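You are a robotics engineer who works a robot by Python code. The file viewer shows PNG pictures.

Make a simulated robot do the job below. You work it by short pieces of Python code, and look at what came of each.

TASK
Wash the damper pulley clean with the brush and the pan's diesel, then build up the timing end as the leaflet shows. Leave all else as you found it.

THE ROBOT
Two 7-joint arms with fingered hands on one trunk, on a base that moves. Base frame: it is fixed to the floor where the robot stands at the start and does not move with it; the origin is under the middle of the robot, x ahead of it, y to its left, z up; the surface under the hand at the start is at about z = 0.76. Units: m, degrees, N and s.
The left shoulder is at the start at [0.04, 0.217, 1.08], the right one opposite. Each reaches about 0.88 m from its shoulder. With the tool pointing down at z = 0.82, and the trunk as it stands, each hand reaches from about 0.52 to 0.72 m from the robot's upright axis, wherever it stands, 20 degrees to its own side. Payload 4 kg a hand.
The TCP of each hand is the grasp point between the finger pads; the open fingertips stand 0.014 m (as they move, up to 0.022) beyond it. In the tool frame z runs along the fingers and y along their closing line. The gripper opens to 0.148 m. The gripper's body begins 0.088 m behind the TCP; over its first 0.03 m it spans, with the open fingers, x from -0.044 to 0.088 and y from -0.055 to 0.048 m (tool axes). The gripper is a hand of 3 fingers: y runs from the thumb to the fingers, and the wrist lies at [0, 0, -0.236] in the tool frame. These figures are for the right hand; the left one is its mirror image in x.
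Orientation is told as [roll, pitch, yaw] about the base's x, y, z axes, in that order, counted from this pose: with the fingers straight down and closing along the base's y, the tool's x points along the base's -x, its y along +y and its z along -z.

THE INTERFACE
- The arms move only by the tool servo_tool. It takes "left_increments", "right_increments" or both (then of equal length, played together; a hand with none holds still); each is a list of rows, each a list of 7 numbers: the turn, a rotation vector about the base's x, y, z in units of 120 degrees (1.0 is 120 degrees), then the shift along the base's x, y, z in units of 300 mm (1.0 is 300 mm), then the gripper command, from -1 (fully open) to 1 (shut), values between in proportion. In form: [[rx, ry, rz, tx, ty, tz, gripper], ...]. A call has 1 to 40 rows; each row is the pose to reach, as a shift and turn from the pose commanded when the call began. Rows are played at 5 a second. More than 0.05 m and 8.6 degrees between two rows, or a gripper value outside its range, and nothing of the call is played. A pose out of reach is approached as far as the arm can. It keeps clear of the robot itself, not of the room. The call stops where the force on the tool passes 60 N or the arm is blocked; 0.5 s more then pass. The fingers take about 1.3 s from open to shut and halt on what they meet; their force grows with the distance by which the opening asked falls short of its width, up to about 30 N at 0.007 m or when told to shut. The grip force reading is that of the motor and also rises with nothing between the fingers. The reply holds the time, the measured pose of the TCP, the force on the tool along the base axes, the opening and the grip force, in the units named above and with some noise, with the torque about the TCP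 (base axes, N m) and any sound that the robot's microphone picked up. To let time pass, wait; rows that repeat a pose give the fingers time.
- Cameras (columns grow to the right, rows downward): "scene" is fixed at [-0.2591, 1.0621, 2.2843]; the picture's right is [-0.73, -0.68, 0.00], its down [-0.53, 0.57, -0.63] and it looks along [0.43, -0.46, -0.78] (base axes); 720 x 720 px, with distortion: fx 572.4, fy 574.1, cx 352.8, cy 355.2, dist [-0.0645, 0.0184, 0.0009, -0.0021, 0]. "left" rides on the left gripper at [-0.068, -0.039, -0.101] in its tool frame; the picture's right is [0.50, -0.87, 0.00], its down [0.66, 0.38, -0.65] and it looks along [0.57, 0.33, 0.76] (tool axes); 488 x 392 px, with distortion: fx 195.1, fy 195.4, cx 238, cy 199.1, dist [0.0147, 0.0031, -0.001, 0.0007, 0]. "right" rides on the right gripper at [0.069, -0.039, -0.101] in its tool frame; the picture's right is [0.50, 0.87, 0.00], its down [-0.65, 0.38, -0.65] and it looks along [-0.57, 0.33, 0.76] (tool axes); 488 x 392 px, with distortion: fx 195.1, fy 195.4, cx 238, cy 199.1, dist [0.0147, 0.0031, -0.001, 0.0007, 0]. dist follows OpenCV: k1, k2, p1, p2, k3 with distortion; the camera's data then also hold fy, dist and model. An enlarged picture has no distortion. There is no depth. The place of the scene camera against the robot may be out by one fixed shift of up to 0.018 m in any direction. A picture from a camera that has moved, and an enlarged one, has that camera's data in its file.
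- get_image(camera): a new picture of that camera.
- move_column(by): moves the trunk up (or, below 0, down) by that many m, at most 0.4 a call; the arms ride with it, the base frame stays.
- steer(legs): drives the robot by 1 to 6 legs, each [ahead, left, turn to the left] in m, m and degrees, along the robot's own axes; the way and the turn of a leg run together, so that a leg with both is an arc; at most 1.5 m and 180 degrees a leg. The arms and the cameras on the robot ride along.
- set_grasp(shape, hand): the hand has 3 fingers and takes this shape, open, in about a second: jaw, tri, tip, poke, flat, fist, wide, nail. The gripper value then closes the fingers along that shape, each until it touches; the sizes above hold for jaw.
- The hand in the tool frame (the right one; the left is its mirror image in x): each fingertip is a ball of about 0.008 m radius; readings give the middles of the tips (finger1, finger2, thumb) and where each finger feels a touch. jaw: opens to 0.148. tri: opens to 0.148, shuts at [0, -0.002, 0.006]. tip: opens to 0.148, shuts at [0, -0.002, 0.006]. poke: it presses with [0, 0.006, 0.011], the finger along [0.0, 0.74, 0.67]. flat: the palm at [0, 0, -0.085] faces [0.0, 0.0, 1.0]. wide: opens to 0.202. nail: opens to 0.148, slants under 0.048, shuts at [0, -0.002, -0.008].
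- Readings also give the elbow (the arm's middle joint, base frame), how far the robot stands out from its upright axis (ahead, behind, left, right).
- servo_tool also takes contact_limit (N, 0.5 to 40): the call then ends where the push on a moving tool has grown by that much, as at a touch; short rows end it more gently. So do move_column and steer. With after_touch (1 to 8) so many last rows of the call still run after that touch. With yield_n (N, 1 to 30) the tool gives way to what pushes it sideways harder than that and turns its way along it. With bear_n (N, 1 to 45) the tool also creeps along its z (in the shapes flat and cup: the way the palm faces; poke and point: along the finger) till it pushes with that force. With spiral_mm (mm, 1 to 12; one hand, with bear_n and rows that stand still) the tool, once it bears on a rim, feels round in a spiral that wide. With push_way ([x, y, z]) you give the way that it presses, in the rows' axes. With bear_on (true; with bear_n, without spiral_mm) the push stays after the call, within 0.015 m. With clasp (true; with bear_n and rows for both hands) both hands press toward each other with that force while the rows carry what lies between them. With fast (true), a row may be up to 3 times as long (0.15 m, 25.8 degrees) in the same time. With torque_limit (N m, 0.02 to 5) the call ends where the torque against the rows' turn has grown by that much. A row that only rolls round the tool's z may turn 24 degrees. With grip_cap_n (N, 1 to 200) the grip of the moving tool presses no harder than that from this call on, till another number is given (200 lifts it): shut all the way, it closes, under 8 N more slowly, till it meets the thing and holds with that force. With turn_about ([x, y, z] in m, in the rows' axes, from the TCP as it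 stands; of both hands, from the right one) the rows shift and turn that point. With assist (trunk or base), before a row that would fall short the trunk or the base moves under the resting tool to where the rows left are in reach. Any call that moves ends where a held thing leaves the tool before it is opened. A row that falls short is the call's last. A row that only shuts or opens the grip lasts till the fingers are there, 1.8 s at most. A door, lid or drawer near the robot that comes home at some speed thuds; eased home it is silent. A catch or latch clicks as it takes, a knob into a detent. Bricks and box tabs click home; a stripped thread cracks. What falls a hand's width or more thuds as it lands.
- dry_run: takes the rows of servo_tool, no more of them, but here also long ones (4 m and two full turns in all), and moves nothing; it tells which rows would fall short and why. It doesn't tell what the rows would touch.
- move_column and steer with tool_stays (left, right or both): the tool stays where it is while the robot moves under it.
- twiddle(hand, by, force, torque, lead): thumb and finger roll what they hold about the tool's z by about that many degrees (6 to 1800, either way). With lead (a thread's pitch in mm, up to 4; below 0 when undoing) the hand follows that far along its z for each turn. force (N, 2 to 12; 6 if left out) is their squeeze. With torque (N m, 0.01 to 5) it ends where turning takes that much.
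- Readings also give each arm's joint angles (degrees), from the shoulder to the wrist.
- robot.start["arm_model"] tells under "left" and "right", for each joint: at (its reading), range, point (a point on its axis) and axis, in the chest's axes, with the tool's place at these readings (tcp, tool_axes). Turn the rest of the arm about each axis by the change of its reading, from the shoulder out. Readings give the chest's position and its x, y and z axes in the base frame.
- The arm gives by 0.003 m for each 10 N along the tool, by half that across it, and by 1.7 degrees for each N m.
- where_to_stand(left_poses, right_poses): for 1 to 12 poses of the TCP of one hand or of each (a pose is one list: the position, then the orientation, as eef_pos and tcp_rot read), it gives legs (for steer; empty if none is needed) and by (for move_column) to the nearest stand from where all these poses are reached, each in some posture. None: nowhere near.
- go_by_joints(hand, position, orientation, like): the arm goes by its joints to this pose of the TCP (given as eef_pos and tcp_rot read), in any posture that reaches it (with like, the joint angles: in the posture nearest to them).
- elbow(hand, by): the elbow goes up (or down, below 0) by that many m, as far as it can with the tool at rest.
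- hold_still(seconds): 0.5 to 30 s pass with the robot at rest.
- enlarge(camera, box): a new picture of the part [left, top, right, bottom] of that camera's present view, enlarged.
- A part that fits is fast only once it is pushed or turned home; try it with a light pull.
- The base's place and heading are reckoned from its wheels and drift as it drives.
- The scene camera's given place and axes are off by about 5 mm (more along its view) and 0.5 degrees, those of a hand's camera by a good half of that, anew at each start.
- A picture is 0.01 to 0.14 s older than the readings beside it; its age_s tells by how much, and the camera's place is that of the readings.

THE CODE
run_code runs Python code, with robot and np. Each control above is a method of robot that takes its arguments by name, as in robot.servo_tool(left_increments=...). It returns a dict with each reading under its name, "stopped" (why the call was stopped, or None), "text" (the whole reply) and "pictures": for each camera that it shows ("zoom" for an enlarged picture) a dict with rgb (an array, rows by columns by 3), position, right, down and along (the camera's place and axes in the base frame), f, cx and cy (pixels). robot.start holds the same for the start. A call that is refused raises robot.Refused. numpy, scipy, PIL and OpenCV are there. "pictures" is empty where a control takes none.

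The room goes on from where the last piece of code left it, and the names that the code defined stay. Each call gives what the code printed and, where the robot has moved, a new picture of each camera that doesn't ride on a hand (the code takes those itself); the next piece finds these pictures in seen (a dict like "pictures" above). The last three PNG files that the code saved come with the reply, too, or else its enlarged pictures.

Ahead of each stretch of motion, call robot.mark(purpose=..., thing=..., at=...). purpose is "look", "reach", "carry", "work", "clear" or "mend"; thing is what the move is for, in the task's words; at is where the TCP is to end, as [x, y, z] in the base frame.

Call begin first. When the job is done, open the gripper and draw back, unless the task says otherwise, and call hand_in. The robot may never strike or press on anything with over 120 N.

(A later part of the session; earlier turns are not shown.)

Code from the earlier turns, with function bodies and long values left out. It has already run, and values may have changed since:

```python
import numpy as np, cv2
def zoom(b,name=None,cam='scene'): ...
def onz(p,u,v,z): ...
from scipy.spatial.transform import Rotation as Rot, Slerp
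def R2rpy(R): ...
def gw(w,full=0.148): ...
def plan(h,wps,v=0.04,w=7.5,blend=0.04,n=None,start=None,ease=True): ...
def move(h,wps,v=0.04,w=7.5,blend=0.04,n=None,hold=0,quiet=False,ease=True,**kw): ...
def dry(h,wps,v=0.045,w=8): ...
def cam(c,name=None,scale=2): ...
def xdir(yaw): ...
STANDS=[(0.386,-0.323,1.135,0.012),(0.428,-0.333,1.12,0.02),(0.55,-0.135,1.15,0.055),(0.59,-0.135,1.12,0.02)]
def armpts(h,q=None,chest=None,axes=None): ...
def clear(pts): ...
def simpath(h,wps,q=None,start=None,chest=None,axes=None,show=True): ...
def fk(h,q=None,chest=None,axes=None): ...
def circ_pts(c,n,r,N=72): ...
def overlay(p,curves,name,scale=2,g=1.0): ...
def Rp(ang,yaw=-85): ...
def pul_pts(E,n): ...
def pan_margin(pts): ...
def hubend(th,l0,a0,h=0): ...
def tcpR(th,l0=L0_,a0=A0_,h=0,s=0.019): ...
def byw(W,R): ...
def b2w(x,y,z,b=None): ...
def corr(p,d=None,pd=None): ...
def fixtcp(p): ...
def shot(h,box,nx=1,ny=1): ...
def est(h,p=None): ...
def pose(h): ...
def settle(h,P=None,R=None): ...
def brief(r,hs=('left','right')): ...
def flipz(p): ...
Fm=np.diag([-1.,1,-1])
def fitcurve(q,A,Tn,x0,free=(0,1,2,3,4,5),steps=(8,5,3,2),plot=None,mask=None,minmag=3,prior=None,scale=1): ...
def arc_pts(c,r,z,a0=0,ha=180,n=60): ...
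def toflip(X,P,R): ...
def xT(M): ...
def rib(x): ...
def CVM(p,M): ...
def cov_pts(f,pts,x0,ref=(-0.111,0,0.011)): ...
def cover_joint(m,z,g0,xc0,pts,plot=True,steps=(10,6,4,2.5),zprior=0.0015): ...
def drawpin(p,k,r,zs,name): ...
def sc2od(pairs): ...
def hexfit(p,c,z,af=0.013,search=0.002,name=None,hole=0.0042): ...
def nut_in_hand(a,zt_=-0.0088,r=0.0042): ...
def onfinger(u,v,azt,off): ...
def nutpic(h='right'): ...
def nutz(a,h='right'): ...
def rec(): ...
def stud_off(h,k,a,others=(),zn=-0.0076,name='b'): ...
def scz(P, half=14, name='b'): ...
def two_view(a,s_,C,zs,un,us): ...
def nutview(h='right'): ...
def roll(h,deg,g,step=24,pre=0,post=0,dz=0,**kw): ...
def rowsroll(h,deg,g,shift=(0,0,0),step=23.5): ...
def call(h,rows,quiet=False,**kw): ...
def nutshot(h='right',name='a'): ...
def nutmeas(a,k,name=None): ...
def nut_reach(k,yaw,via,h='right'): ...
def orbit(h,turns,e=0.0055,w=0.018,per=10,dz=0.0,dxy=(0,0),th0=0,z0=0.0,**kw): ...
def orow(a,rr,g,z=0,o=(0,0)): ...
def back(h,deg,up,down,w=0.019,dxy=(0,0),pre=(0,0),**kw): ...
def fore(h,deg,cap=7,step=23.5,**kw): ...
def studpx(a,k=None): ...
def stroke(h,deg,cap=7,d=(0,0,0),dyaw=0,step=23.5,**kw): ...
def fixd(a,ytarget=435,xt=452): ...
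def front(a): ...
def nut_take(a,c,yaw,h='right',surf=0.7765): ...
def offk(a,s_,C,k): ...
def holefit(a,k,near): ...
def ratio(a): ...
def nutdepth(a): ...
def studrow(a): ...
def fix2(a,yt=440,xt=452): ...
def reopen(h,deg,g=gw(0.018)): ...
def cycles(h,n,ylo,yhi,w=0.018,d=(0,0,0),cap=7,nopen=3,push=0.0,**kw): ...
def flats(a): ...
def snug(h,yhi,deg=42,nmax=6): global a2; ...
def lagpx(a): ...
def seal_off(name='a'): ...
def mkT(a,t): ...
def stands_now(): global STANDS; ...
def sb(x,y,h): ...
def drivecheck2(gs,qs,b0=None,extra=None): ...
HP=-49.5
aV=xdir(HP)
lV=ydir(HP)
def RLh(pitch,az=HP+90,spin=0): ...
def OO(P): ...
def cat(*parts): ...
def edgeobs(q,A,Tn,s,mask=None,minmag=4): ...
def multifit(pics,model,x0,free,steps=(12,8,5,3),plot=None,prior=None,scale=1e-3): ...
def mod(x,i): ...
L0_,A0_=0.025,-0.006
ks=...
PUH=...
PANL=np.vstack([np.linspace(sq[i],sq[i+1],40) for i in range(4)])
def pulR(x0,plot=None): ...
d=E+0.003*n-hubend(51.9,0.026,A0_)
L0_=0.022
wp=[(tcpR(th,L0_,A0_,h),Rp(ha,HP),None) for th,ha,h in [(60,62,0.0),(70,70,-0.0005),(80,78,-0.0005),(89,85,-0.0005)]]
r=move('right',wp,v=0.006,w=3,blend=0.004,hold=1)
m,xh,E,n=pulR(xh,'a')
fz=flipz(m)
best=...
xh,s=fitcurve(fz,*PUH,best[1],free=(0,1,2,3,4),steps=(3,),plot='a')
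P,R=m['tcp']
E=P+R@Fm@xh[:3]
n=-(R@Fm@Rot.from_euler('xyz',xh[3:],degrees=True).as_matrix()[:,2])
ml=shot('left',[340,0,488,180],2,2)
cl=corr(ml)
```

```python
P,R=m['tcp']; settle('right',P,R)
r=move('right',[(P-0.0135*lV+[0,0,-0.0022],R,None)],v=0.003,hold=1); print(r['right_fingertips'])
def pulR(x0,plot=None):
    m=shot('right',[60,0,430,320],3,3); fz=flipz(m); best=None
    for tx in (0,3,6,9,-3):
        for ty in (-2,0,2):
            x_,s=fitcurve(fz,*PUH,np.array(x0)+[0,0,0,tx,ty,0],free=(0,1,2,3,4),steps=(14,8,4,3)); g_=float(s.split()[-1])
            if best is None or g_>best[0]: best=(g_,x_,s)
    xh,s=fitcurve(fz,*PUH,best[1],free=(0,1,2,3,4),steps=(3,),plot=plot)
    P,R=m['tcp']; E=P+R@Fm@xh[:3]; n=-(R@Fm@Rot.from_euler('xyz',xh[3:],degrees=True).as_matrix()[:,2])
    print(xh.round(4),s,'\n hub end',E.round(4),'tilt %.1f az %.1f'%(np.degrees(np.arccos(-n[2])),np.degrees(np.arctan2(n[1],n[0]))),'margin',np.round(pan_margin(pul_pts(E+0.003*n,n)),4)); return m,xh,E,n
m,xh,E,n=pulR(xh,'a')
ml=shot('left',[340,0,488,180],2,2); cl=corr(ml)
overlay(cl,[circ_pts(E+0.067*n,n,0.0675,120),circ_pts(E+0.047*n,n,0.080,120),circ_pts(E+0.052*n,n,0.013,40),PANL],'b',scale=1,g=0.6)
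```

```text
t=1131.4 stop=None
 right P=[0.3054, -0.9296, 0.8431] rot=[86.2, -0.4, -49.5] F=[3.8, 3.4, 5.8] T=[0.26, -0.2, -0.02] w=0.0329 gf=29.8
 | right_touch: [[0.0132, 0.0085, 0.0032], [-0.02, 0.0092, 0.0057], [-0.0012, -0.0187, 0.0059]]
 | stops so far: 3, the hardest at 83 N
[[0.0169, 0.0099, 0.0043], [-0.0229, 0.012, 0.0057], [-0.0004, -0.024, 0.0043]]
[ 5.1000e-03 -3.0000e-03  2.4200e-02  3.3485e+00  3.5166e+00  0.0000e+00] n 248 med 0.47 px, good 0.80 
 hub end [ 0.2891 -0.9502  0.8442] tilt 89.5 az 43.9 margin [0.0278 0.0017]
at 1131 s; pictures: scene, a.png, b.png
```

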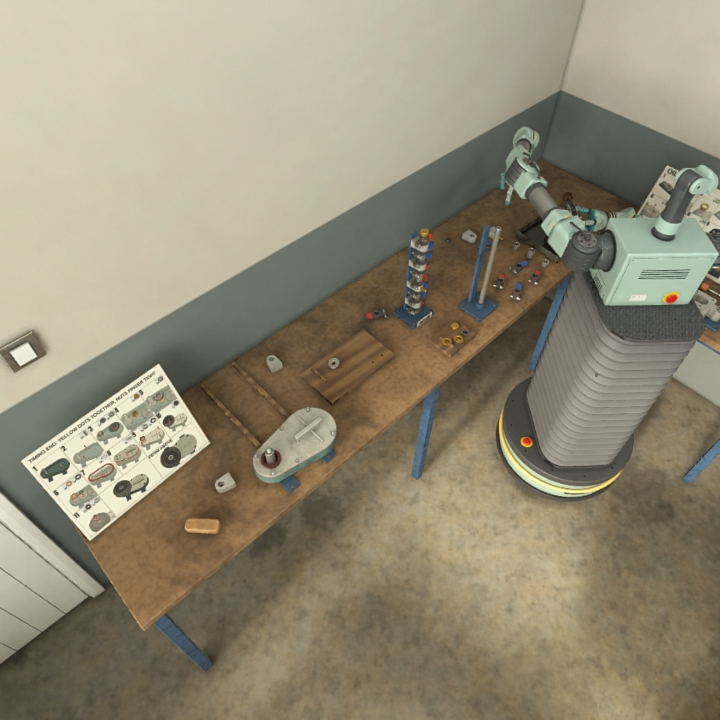

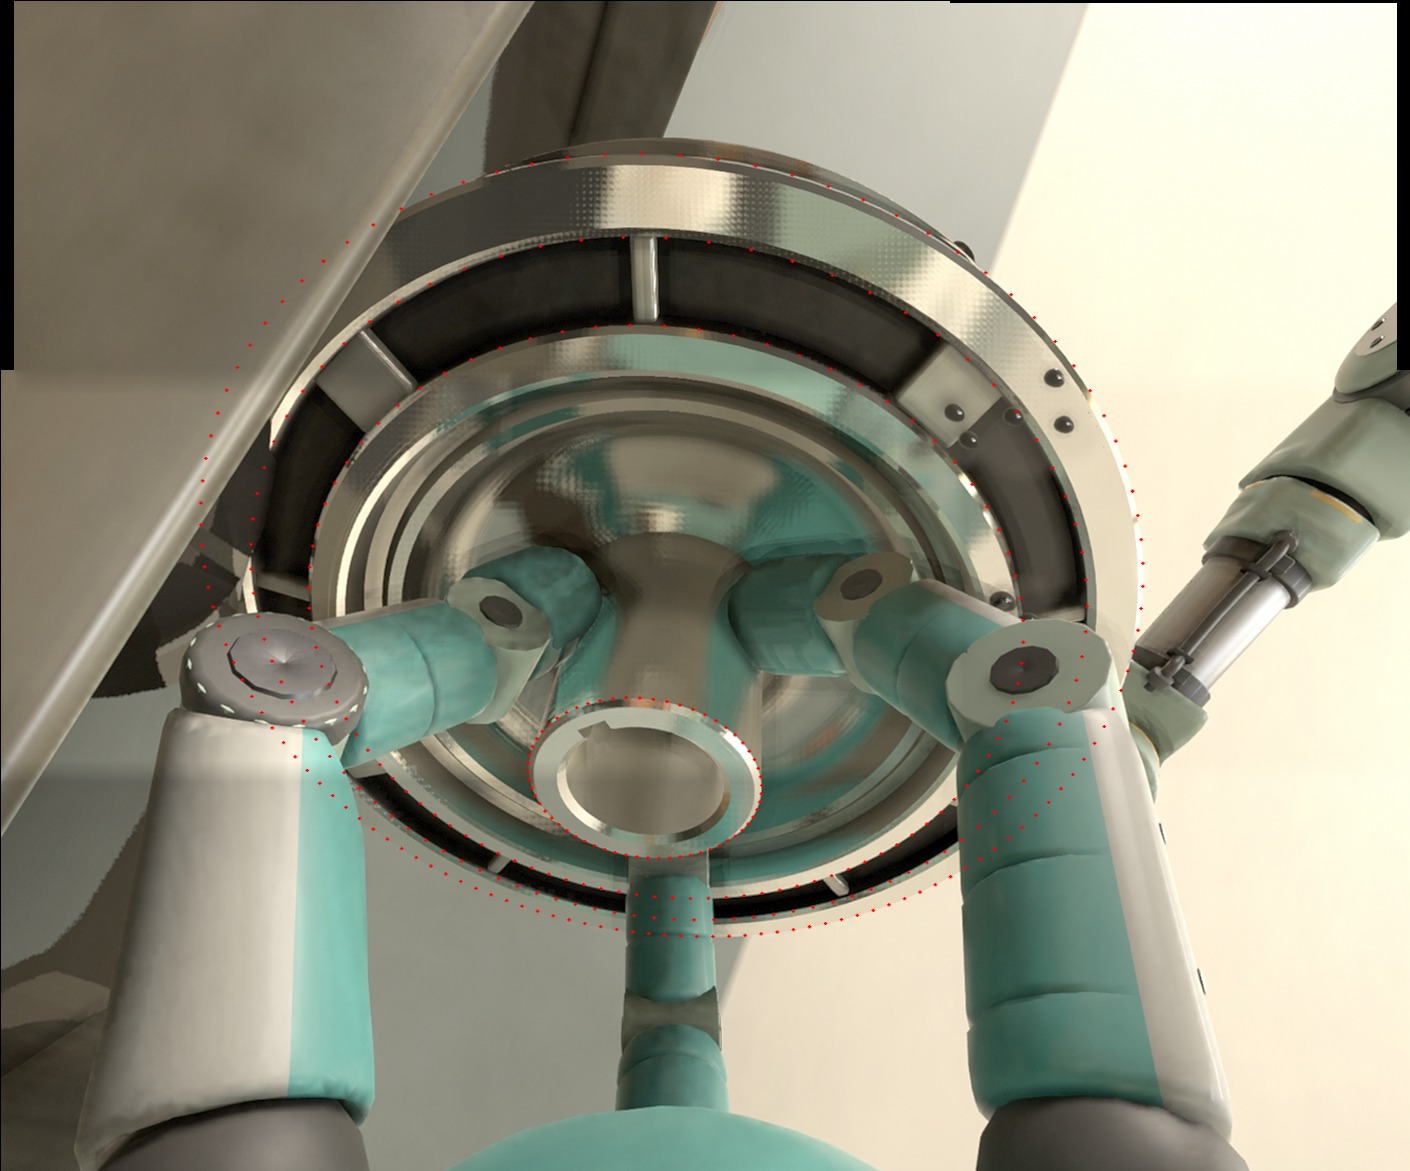

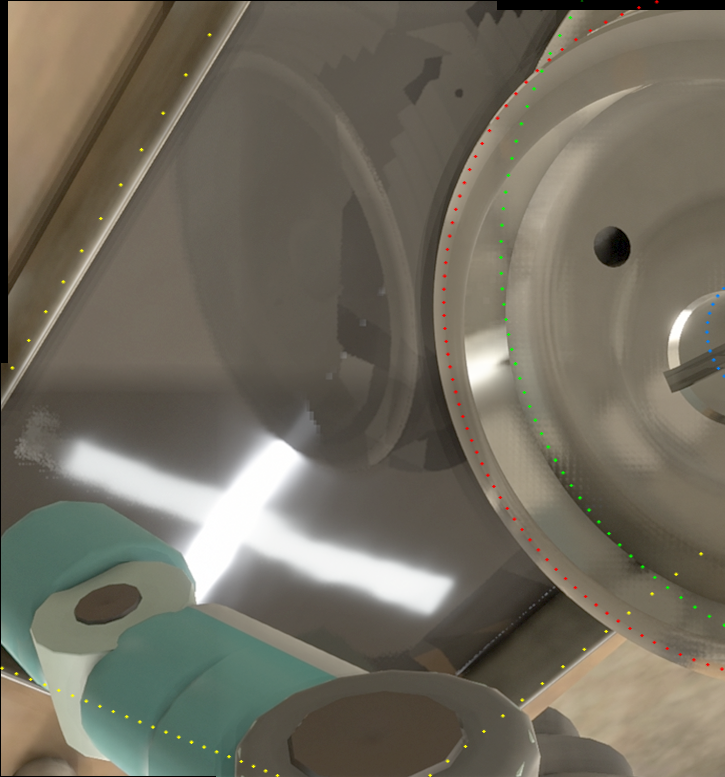

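```python
azl=42.5; nA=xdir(azl); G=E+0.038*n; print(G)
def fingerpts(P,R,rt):
    o=[]
    for a in (-90,30,150):
        u=np.array([np.cos(np.radians(a)),np.sin(np.radians(a)),0])
        for r_,z in [(rt,0.002),(rt,-0.013),((2*rt+0.04)/3+0.006,-0.04),(0.04,-0.088)]: o.append(P+R@(r_*u+[0,0,z]))
    return np.array(o)
sh=G-np.array([0.309,-0.915,0.842])
wl=[(byw(OO([0.612,-0.755,1.10])+sh,RLh(60,azl-4)),RLh(60,azl-4),-0.5),(byw(OO([0.612,-0.70,0.975])+sh,RLh(24,azl-3)),RLh(24,azl-3),-0.73),(G+0.06*nA+[0,0,0.022],RLh(10,azl),-0.73)]
wl2=[(G+0.03*nA+[0,0,0.007],RLh(5,azl),-0.73),(G,RLh(2,azl),-0.73)]
q=simpath('left',wl+wl2); print(fk('left',q)[0].round(3))
for P_,R_,g_ in plan('left',wl+wl2,v=0.015,w=6):
    fp=fingerpts(P_,R_,0.008+0.101*(1-g_)/2); d=fp-E; s_=d@n; rr=np.linalg.norm(d-np.outer(s_,n),axis=1)
    gap=min(np.min(np.hypot(np.clip(s_-0.05,0,None),np.clip(rr-0.080,0,None))),np.min(np.hypot(np.clip(s_-0.067,0,None),np.clip(rr-0.0675,0,None))))-0.008
    print(P_.round(3),'pan %.3f'%(pan_margin(fp)[0]-0.010),'pulley %.3f'%gap)
d=dry('left',wl+wl2)
```

```text
[ 0.31651637 -0.92388871  0.84383263]
left q [  52.   22.  -64.   44.  -50.   81. -132.] elbow [ 0.374 -0.531  0.952] err 0.0001 clear (0.042, [0.37, -0.48, 1.0], (np.float64(0.398), np.float64(-0.362)))
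[[ 0.052 -0.432  1.155]
 [ 0.106 -0.386  1.155]
 [ 0.189 -0.421  1.093]
 [ 0.374 -0.531  0.952]
 [ 0.426 -0.597  0.91 ]
 [ 0.49  -0.765  0.852]
 [ 0.45  -0.802  0.85 ]
 [ 0.316 -0.924  0.844]]
[ 0.526 -0.837  0.927] pan 0.129 pulley 0.122
[ 0.516 -0.846  0.921] pan 0.118 pulley 0.106
[ 0.506 -0.855  0.915] pan 0.106 pulley 0.091
[ 0.496 -0.863  0.91 ] pan 0.095 pulley 0.078
[ 0.486 -0.87   0.905] pan 0.084 pulley 0.068
[ 0.475 -0.876  0.9  ] pan 0.075 pulley 0.060
[ 0.465 -0.881  0.896] pan 0.066 pulley 0.056
[ 0.454 -0.884  0.892] pan 0.059 pulley 0.054
[ 0.443 -0.886  0.89 ] pan 0.053 pulley 0.052
[ 0.431 -0.887  0.887] pan 0.048 pulley 0.051
[ 0.42  -0.888  0.884] pan 0.044 pulley 0.051
[ 0.408 -0.889  0.881] pan 0.041 pulley 0.051
[ 0.396 -0.888  0.877] pan 0.037 pulley 0.048
[ 0.382 -0.887  0.873] pan 0.026 pulley 0.044
[ 0.369 -0.885  0.868] pan 0.019 pulley 0.040
[ 0.357 -0.888  0.863] pan 0.016 pulley 0.028
[ 0.347 -0.896  0.857] pan 0.014 pulley 0.019
[ 0.337 -0.905  0.851] pan 0.017 pulley 0.013
[ 0.327 -0.914  0.847] pan 0.021 pulley 0.006
[ 0.32  -0.921  0.845] pan 0.016 pulley 0.007
[ 0.317 -0.924  0.844] pan 0.013 pulley 0.007
dry: every row is in reach
left fingertips at the last pose, as now bent (base frame): [[0.347, -0.964, 0.815], [0.278, -0.889, 0.815], [0.311, -0.929, 0.903]]
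at 1131 s; pictures: scene
```

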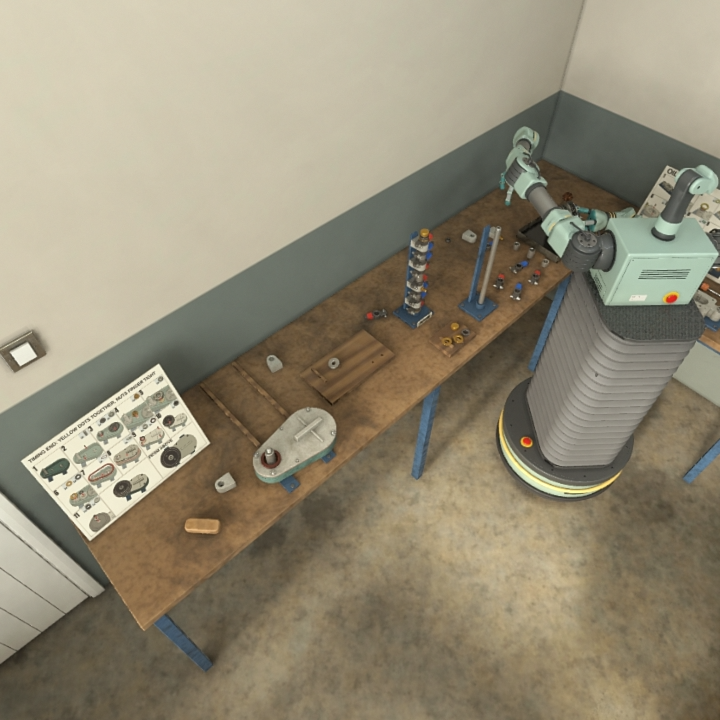

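```python
pl=fixtcp(dict(cam('left'),hand='left',tcp=pose('left'))); print('stand B',onz(corr(pl),527/2,573/2,0.775).round(3))
S2O,O2S=mkT(-4.0,np.array([0.334,-0.9095])-(Rot.from_euler('z',-4.0,degrees=True).as_matrix()@[0.392,-0.892,0])[:2]); S2Oa=-4.0; stands_now(); print(STANDS)
q=simpath('left',wl+wl2)
robot.mark(purpose='reach',thing='damper pulley (turn it over)',at=G.round(3).tolist())
r=move('left',wl,v=0.03,w=7); print(r['left_fingertips'],r['left_elbow'],r['left_joint angles'],clear(armpts('left')))
ml=shot('left',[90,0,400,270],3,3); cl=corr(ml)
overlay(cl,[circ_pts(E+0.067*n,n,0.0675,120),circ_pts(E+0.047*n,n,0.080,120),circ_pts(E+0.058*n,n,0.013,40),PANL,circ_pts(E+0.021*n,n,0.080,120)],'a',scale=1,g=0.6)
```

```text
stand B [ 0.373 -0.368  0.775]
[(np.float64(0.37), np.float64(-0.344), 1.135, 0.012), (np.float64(0.411), np.float64(-0.357), 1.12, 0.016), (np.float64(0.544), np.float64(-0.165), 1.15, 0.055), (np.float64(0.584), np.float64(-0.168), 1.12, 0.02)]
left q [  52.   22.  -64.   44.  -50.   81. -132.] elbow [ 0.374 -0.531  0.952] err 0.0001 clear (0.051, [0.37, -0.48, 1.02], (np.float64(0.411), np.float64(-0.357)))
t=1134.7 stop=None
 left P=[0.3601, -0.8817, 0.8679] rot=[-80.1, 0.3, -47.5] F=[0.5, -0.2, 0.0] T=[0.05, -0.01, -0.01] w=0.1752 gf=0.0
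 | stops so far: 3, the hardest at 83 N
[[-0.0824, 0.0466, -0.0021], [0.0823, 0.0469, -0.0022], [0.0, -0.0957, -0.0035]] [0.4141, -0.4797, 0.9826] [55.4, 32.7, -66.0, 57.4, -53.4, 77.2, -120.7] (0.039, [0.37, -0.46, 1.01], (np.float64(0.411), np.float64(-0.357)))
at 1135 s; pictures: scene, a.png
```

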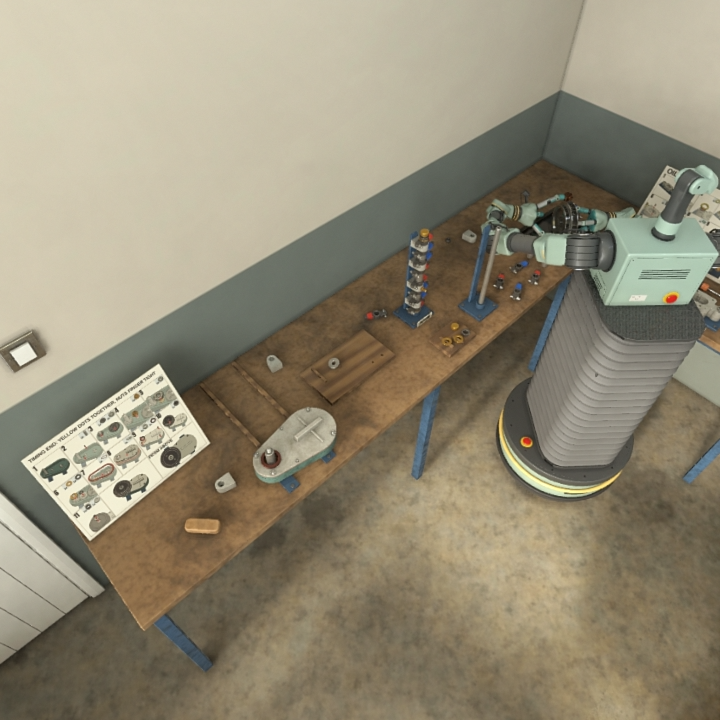

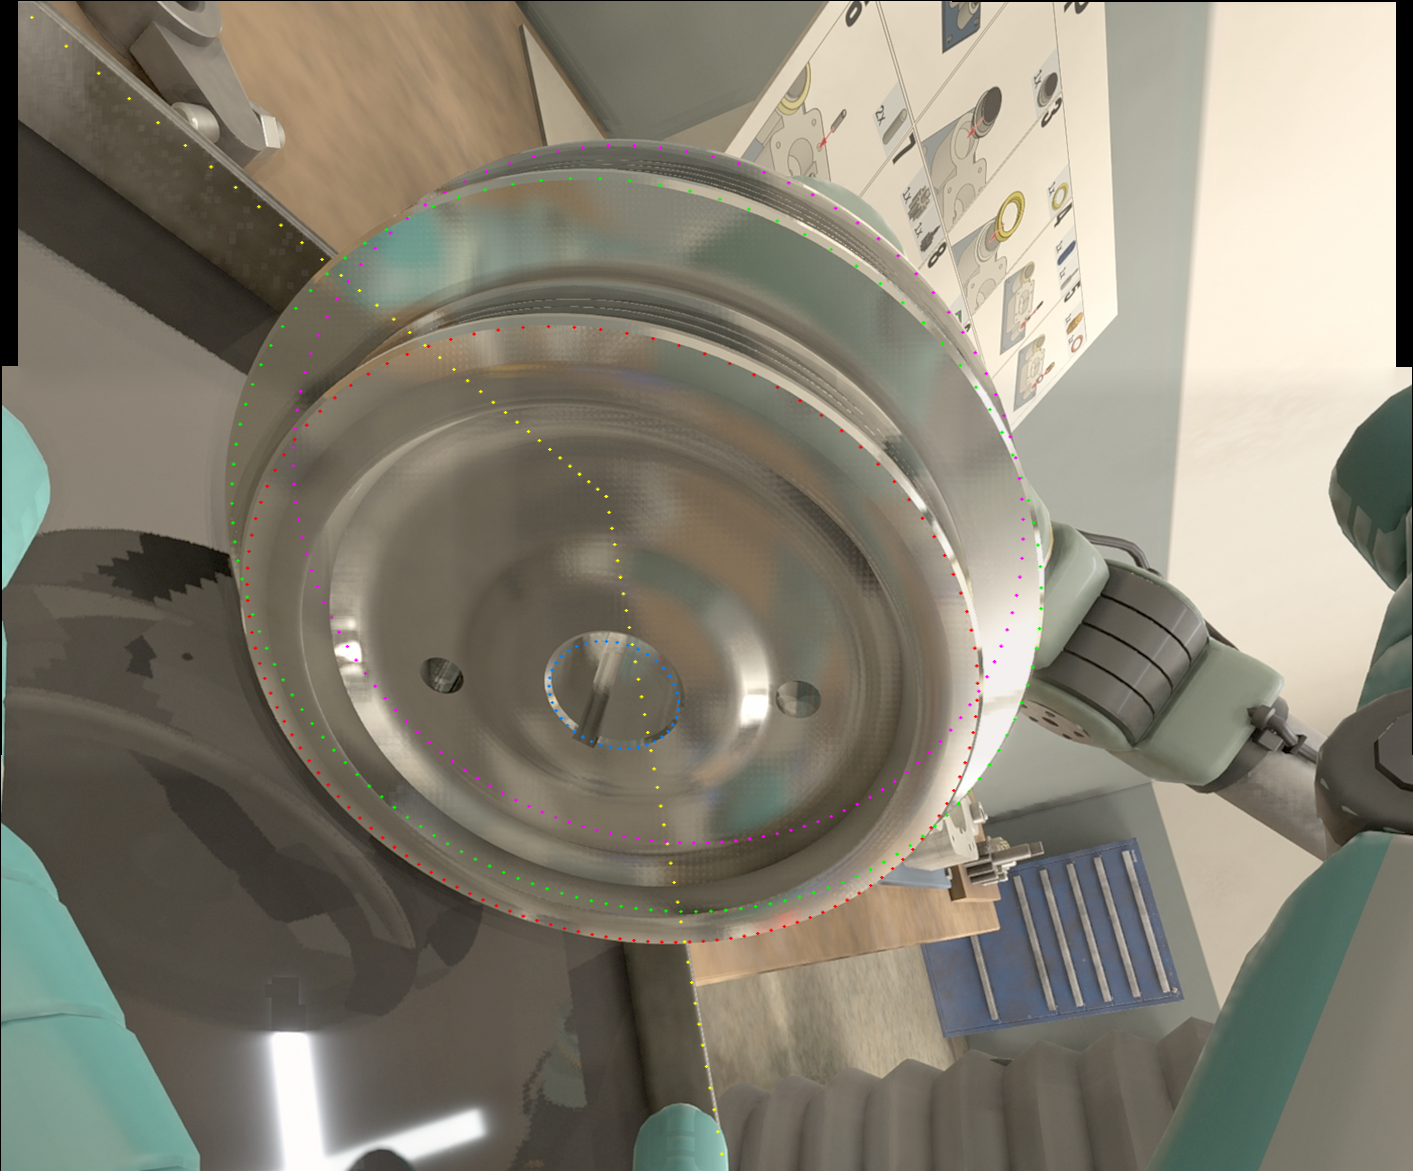

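```python
fl=flipz(ml); P,R=ml['tcp']
def place(parts,x):
    Rg=Rot.from_euler('xyz',x[3:6],degrees=True).as_matrix(); A,T=cat(*parts); return x[:3]+A@Rg.T,T@Rg.T
# part frame: origin at the hub's end, z toward the flat side
def modB(x,i=0,cam_az=-30): return place([arc_pts([0,0],x[6],x[7],n=120),arc_pts([0,0],0.080,0.047,a0=cam_az,ha=75,n=150),arc_pts([0,0],x[8],x[9],n=40),arc_pts([0,0],0.080,x[10],a0=cam_az,ha=18,n=150)],x)
nf=Fm@R.T@n; x0=np.r_[toflip(E,P,R),np.degrees(-np.arcsin(nf[1])),np.degrees(np.arcsin(nf[0])),0,0.0685,0.067,0.0135,0.058,0.021]; print(x0.round(4))
SC=[1e-3]*3+[1]*3+[1e-3]*5
xb,s=multifit([fl],modB,x0,(0,1,2,3,4,6,7,8,9,10),steps=(14,9,5,3),plot=('a',),scale=SC,prior=[0.003]*3+[2,2,1]+[0.002]*5); print(xb.round(4),s)
El=P+R@Fm@xb[:3]; nl=R@Fm@Rot.from_euler('xyz',xb[3:6],degrees=True).as_matrix()[:,2]
print(El.round(4),'tilt %.1f az %.1f'%(np.degrees(np.arccos(-nl[2])),np.degrees(np.arctan2(nl[1],nl[0]))),'ring mid',(El+0.035*nl).round(4),(E+0.035*n).round(4))
```

```text
[ 0.00000e+00  6.10000e-03 -9.96000e-02 -1.03224e+01 -1.29690e+00
  0.00000e+00  6.85000e-02  6.70000e-02  1.35000e-02  5.80000e-02
  2.10000e-02]
[ 1.0000e-03  6.4000e-03 -9.8700e-02 -9.4477e+00 -1.3507e+00  0.0000e+00
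  6.7900e-02  6.6800e-02  1.3900e-02  5.7000e-02  2.3100e-02] n [231] med 0.27 good 0.91
[ 0.2905 -0.9503  0.844 ] tilt 90.4 az 44.0 ring mid [ 0.3157 -0.926   0.8442] [ 0.3144 -0.926   0.8439]
at 1135 s; pictures: a.png
```

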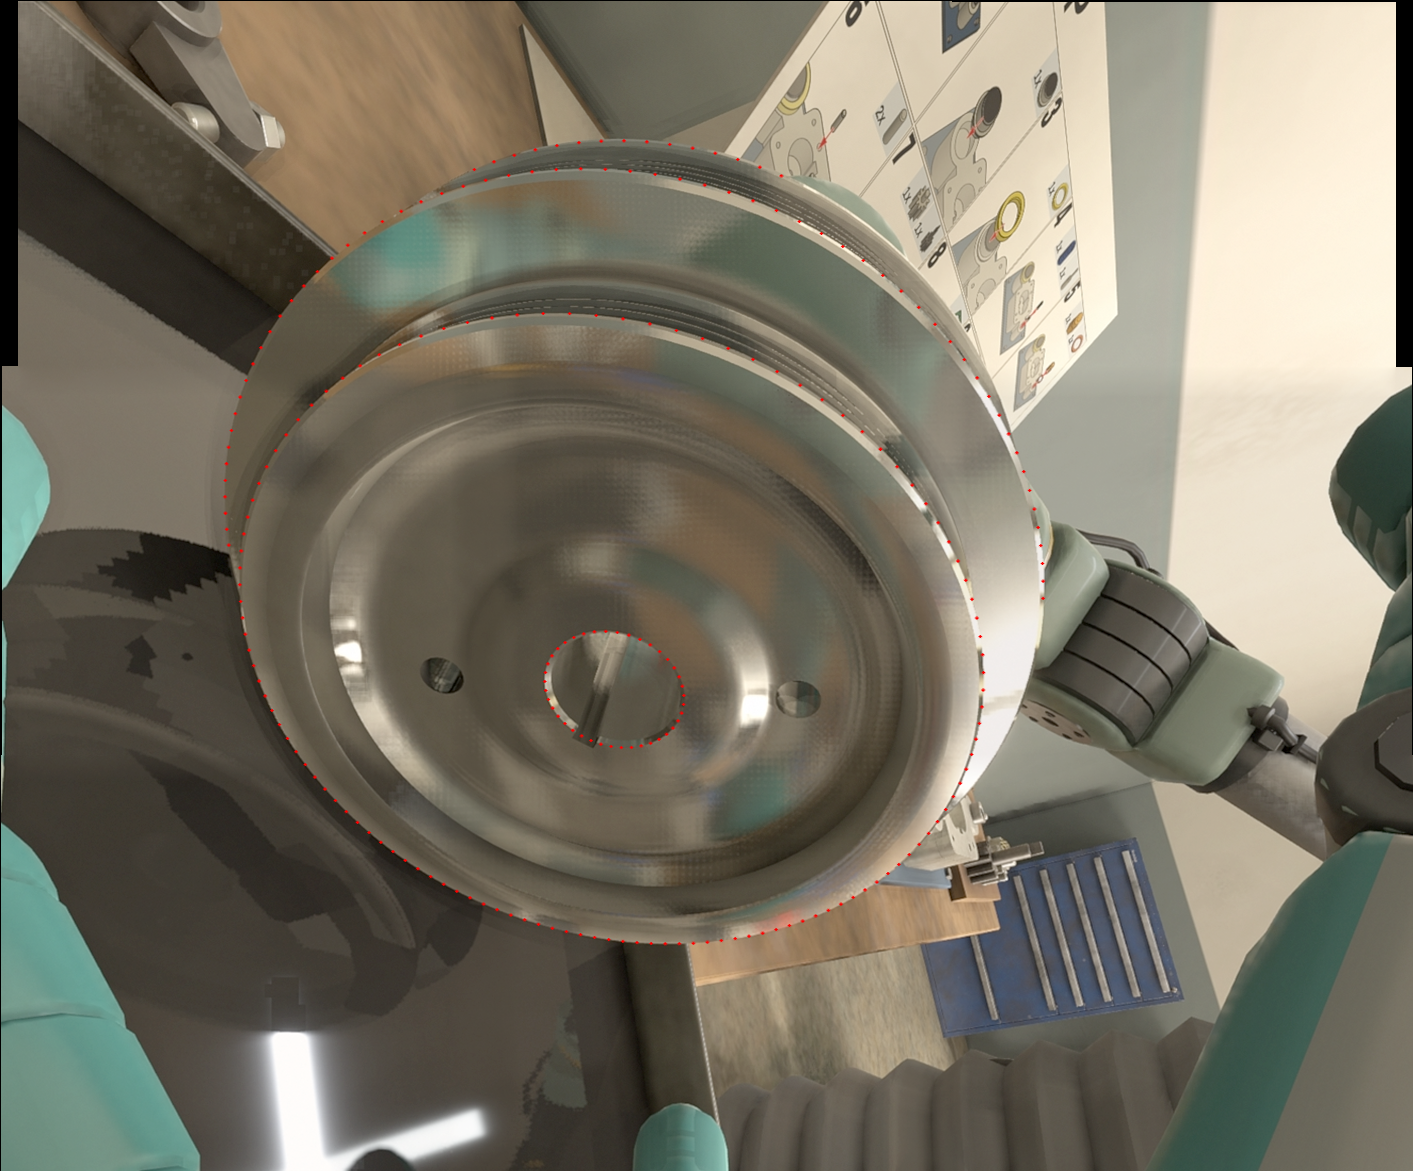

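```python
settle('left',*ml['tcp']); azl=43.5; nA=xdir(azl); G=El+0.036*nl
wl2=[(G+0.03*nA+[0,0,0.007],RLh(5,azl),-0.73),(G,RLh(2,azl),-0.73)]
r=move('left',wl2,v=0.008,w=3,blend=0.008,contact_limit=4); print(r['left_fingertips'],r['left_elbow'],r['right_ft_force'])
def pulL(x0,plot=None,box=(40,0,440,300),free=(0,1,2,3,4),steps=(20,12,7,4,3)):
    ml=shot('left',list(box),3,3); fl=flipz(ml); P,R=ml['tcp']
    if x0 is None:
        nf=Fm@R.T@nl; x0=np.r_[toflip(El,P,R),np.degrees(-np.arcsin(nf[1])),np.degrees(np.arcsin(nf[0])),0,xb[6:]]
    x,s=multifit([fl],modC,x0,free,steps=steps,plot=(plot,),scale=SC)
    E_=P+R@Fm@x[:3]; n_=R@Fm@Rot.from_euler('xyz',x[3:6],degrees=True).as_matrix()[:,2]
    print('in hand',x[:3].round(4),x[3:5].round(2),s,'\n hub end',E_.round(4),'tilt %.1f az %.1f'%(np.degrees(np.arccos(-n_[2])),np.degrees(np.arctan2(n_[1],n_[0])))); return ml,x,E_,n_
def modC(x,i=0): return place([arc_pts([0,0],x[6],x[7],n=120),arc_pts([0,0],0.080,0.047,a0=-30,ha=55,n=150),arc_pts([0,0],x[8],x[9],n=40)],x)
ml,xl,E2,n2=pulL(None,'a')
zs=zoom([470,175,620,275],'b')
```

```text
t=1138.1 stop=None
 left P=[0.315, -0.922, 0.8441] rot=[-88.1, -0.3, -46.7] F=[-0.2, -0.5, 0.9] T=[0.03, 0.0, -0.02] w=0.1752 gf=0.1
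 | stops so far: 3, the hardest at 83 N
[[-0.0824, 0.0466, -0.0021], [0.0823, 0.0469, -0.0022], [0.0, -0.0957, -0.0035]] [0.3782, -0.5177, 0.9497] [3.4, 4.8, 5.6]
in hand [ 0.0001 -0.001  -0.036 ] [-1.75 -0.28] n [186] med 0.46 good 0.80 
 hub end [ 0.2891 -0.9483  0.8446] tilt 90.3 az 43.7
at 1138 s; pictures: scene, a.png, b.png
```

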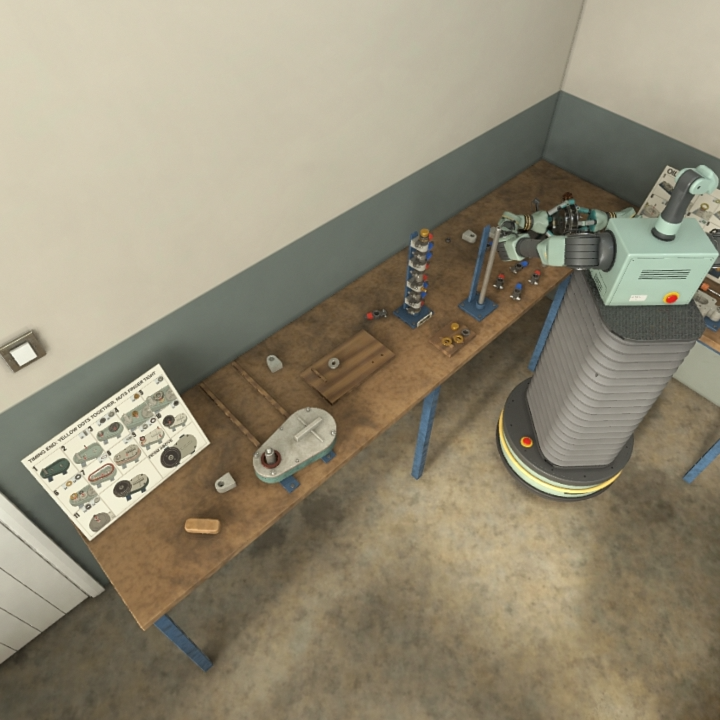

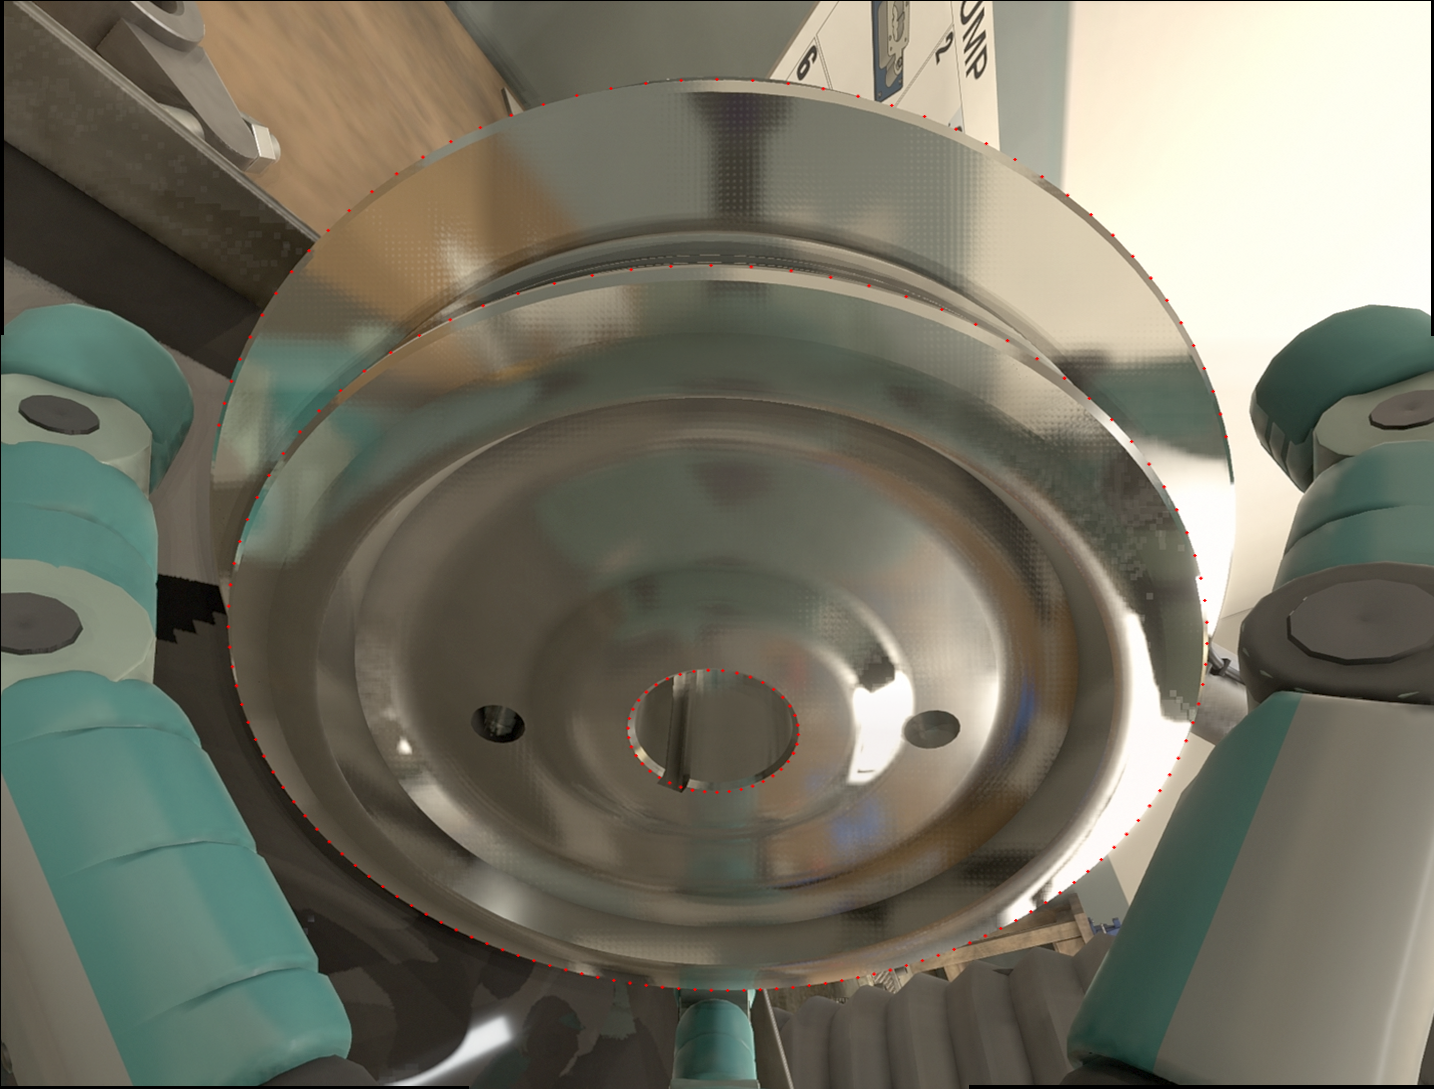

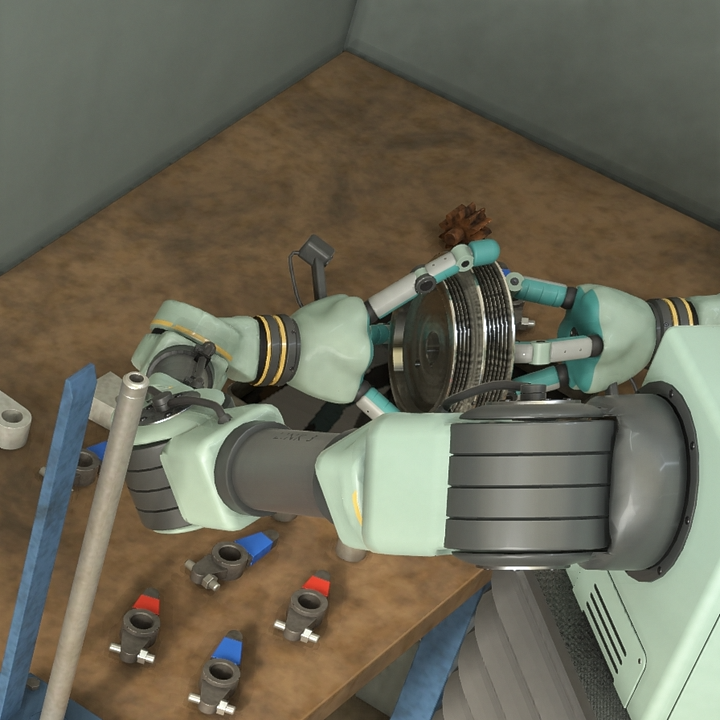

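```python
r=call('left',[[0,0,0,0,0,0,1.0]]*3,grip_cap_n=200); print(r['left_fingertips']); brief(r,('right',))
ml,xl,E2,n2=pulL(xl,'a',steps=(12,7,4,3))
zs=zoom([545,195,585,235],'b')
```

```text
t=1139.7 stop=None
 left P=[0.3167, -0.9232, 0.8454] rot=[-88.2, -0.3, -46.5] F=[1.6, 0.6, 0.9] T=[-0.11, -0.04, 0.02] w=0.1484 gf=30.0
 | left_mean force: [0.82, 0.32, -0.13]
 | left_touch: [[-0.069, 0.0408, -0.0101], [0.0691, 0.0401, -0.0077], [-0.0015, -0.0803, -0.0102]]
 | stops so far: 3, the hardest at 83 N
[[-0.0737, 0.0427, 0.0033], [0.0738, 0.0434, 0.003], [0.0002, -0.0863, 0.0026]]
t=1139.7 stop=None
 right P=[0.3044, -0.9303, 0.844] rot=[86.1, -0.4, -49.4] F=[2.5, 4.0, 4.9] T=[0.27, -0.17, 0.1] w=0.0329 gf=29.6
 | right_mean force: [2.57, 3.56, 5.54]
 | right_touch: [[0.0139, 0.0078, 0.0056], [-0.019, 0.0099, 0.0057], [-0.0008, -0.0188, 0.0046]]
 | stops so far: 3, the hardest at 83 N
in hand [ 0.0002 -0.001  -0.0366] [-1.55 -0.04] n [183] med 0.43 good 0.83 
 hub end [ 0.2901 -0.9495  0.8441] tilt 90.3 az 43.6
at 1140 s; pictures: scene, a.png, b.png
```

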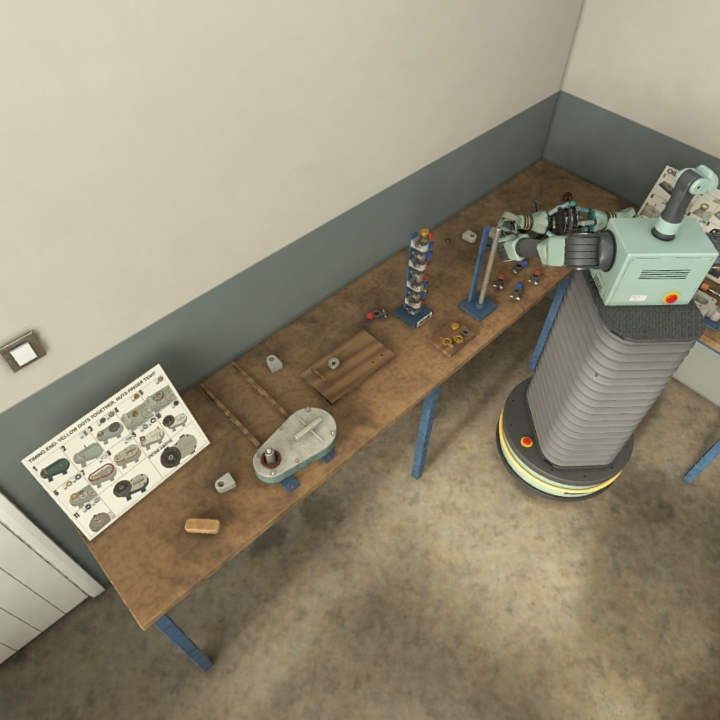

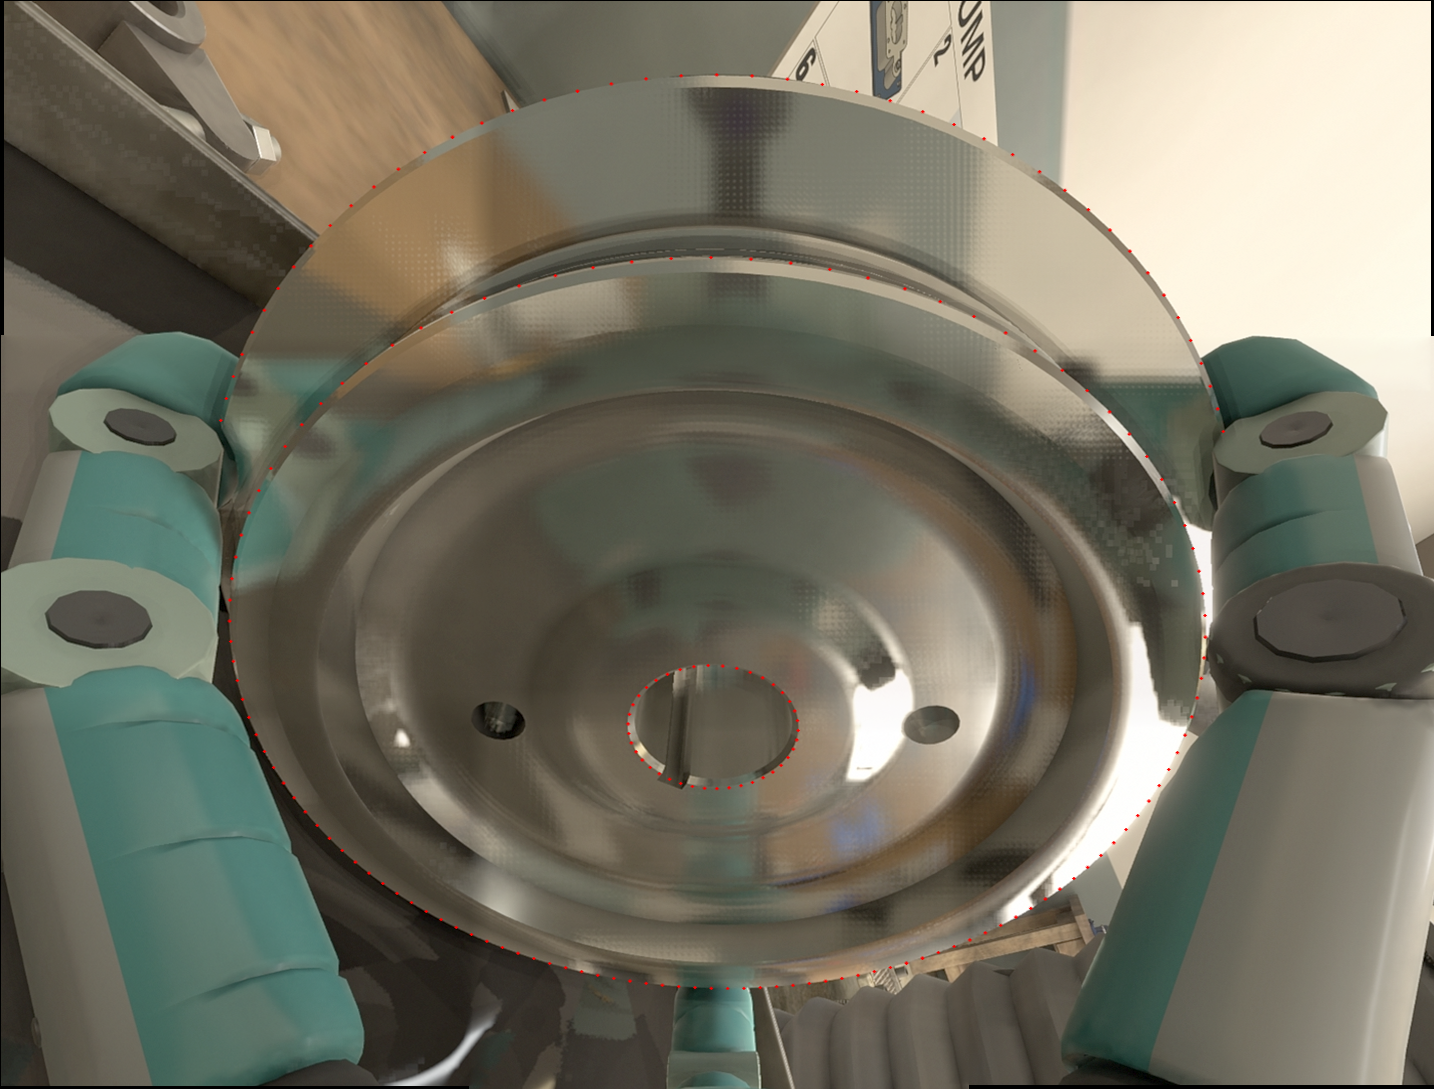

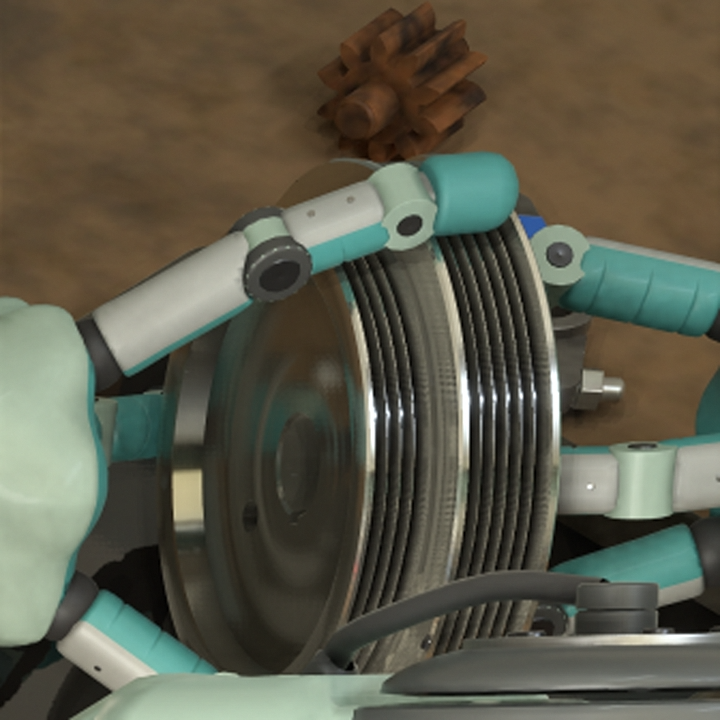

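```python
Pr,Rr=est('right'); nr_=xdir(42)
RW=[(Pr-0.022*nr_+[0,0,0.002],Rp(85,HP),gw(0.046)),(Pr-0.044*nr_+[0,0,0.007],Rp(80,HP),gw(0.054)),(Pr-0.085*nr_+[0,0,0.055],Rp(55,HP),gw(0.054)),(b2w(0.47,-0.20,0.96),[0,0,HP+25],gw(0.04))]
qR=simpath('right',RW); print(np.round(RW[-1][0],3)); dry('right',RW)
for P_,R_,g_ in plan('right',RW,v=0.012,w=7)[:10]:
    pts=np.array([P_+R_@np.array(p) for p in [(0,-0.033,0.006),(0,-0.045,-0.012),(0,-0.062,-0.04),(0,-0.04,-0.088)]]); cam_=P_+R_@[0.075,-0.042,-0.105]
    print(P_.round(3),'thumb %.3f'%(pan_margin(pts)[0]-0.011),'cam %.3f'%(pan_margin(cam_[None])[0]-0.018),'wrist z %.3f'%(P_-0.236*R_[:,2])[2])
# left roll: pivot on the ring's hub-side edge
Pl,Rl=ml['tcp']; aP=xdir(43.6-90); piv=E2+0.0215*n2-[0,0,0.080]; print('pivot',piv)
def rollL(t,dl=0,dz=0):
    Q=Rot.from_rotvec(aP*np.radians(t)).as_matrix(); o=dl*xdir(43.6)+[0,0,dz]; return piv+Q@(Pl-piv)+o,Q@Rl,piv+Q@(E2-piv)+o,Q@n2
kk=[(10,0,0),(20,0,0),(30,0,0),(40,0.002,0.003),(50,0.012,0.012),(60,0.028,0.020),(75,0.05,0.028),(89.7,0.062,0.034)]
for k in kk:
    P_,R_,E_,n_=rollL(*k); print(k[0],P_.round(3),R2rpy(R_).round(1),'pulley',np.round(pan_margin(pul_pts(E_+0.001*n_,n_)),4),'fingers %.3f'%(pan_margin(fingerpts(P_,R_,0.087))[0]-0.011))
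LWr=[(*rollL(*k)[:2],None) for k in kk]; qL=simpath('left',LWr); dry('left',LWr)
```

```text
right q [ 101.   42.  -98.  107. -116.  105.   96.] elbow [-0.204 -1.029  1.206] err 0.0001 clear (0.548, [0.29, -0.92, 0.85], (np.float64(0.411), np.float64(-0.357)))
[ 0.072 -0.986  0.96 ]
dry: every row is in reach
right fingertips at the last pose, as now bent (base frame): [[0.058, -0.97, 0.948], [0.096, -0.985, 0.946], [0.06, -1.008, 0.947]]
[ 0.3   -0.934  0.845] thumb 0.015 cam 0.035 wrist z 0.862
[ 0.291 -0.942  0.846] thumb 0.013 cam 0.043 wrist z 0.866
[ 0.282 -0.949  0.848] thumb 0.015 cam 0.053 wrist z 0.875
[ 0.274 -0.956  0.852] thumb 0.013 cam 0.063 wrist z 0.889
[ 0.267 -0.963  0.858] thumb 0.010 cam 0.075 wrist z 0.912
[ 0.262 -0.968  0.867] thumb 0.017 cam 0.089 wrist z 0.939
[ 0.256 -0.973  0.876] thumb 0.030 cam 0.105 wrist z 0.966
[ 0.25  -0.977  0.884] thumb 0.044 cam 0.121 wrist z 0.992
[ 0.243 -0.981  0.892] thumb 0.056 cam 0.137 wrist z 1.016
[ 0.235 -0.984  0.898] thumb 0.065 cam 0.152 wrist z 1.037
pivot [ 0.30571057 -0.93469316  0.76424138]
10 [ 0.306 -0.934  0.846] [-78.1  -0.3 -46.5] pulley [0.0243 0.0024] fingers 0.015
20 [ 0.296 -0.944  0.845] [-68.1  -0.2 -46.5] pulley [0.02   0.0025] fingers 0.012
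30 [ 0.286 -0.953  0.841] [-58.1  -0.2 -46.6] pulley [0.0149 0.0026] fingers 0.008
40 [ 0.278 -0.961  0.838] [-48.1  -0.2 -46.6] pulley [0.0122 0.0056] fingers 0.007
50 [ 0.277 -0.962  0.839] [-38.1  -0.1 -46.6] pulley [0.0165 0.0146] fingers 0.013
60 [ 0.281 -0.958  0.837] [-28.1  -0.1 -46.7] pulley [0.0212 0.0226] fingers 0.020
75 [ 0.289 -0.951  0.828] [-13.1  -0.  -46.7] pulley [0.0194 0.0253] fingers 0.027
89.7 [ 0.293 -0.947  0.814] [  1.6   0.  -46.7] pulley [0.0062 0.0152] fingers 0.008
left q [  91.   -3. -121.   53.  -93.   81.  -59.] elbow [ 0.308 -0.691  1.149] err 0.0000 clear (0.076, [0.31, -0.48, 1.02], (np.float64(0.37), np.float64(-0.344)))
dry: every row is in reach
left fingertips at the last pose, as now bent (base frame): [[0.374, -0.971, 0.81], [0.273, -0.865, 0.81], [0.23, -1.006, 0.806]]
at 1140 s; pictures: scene
```

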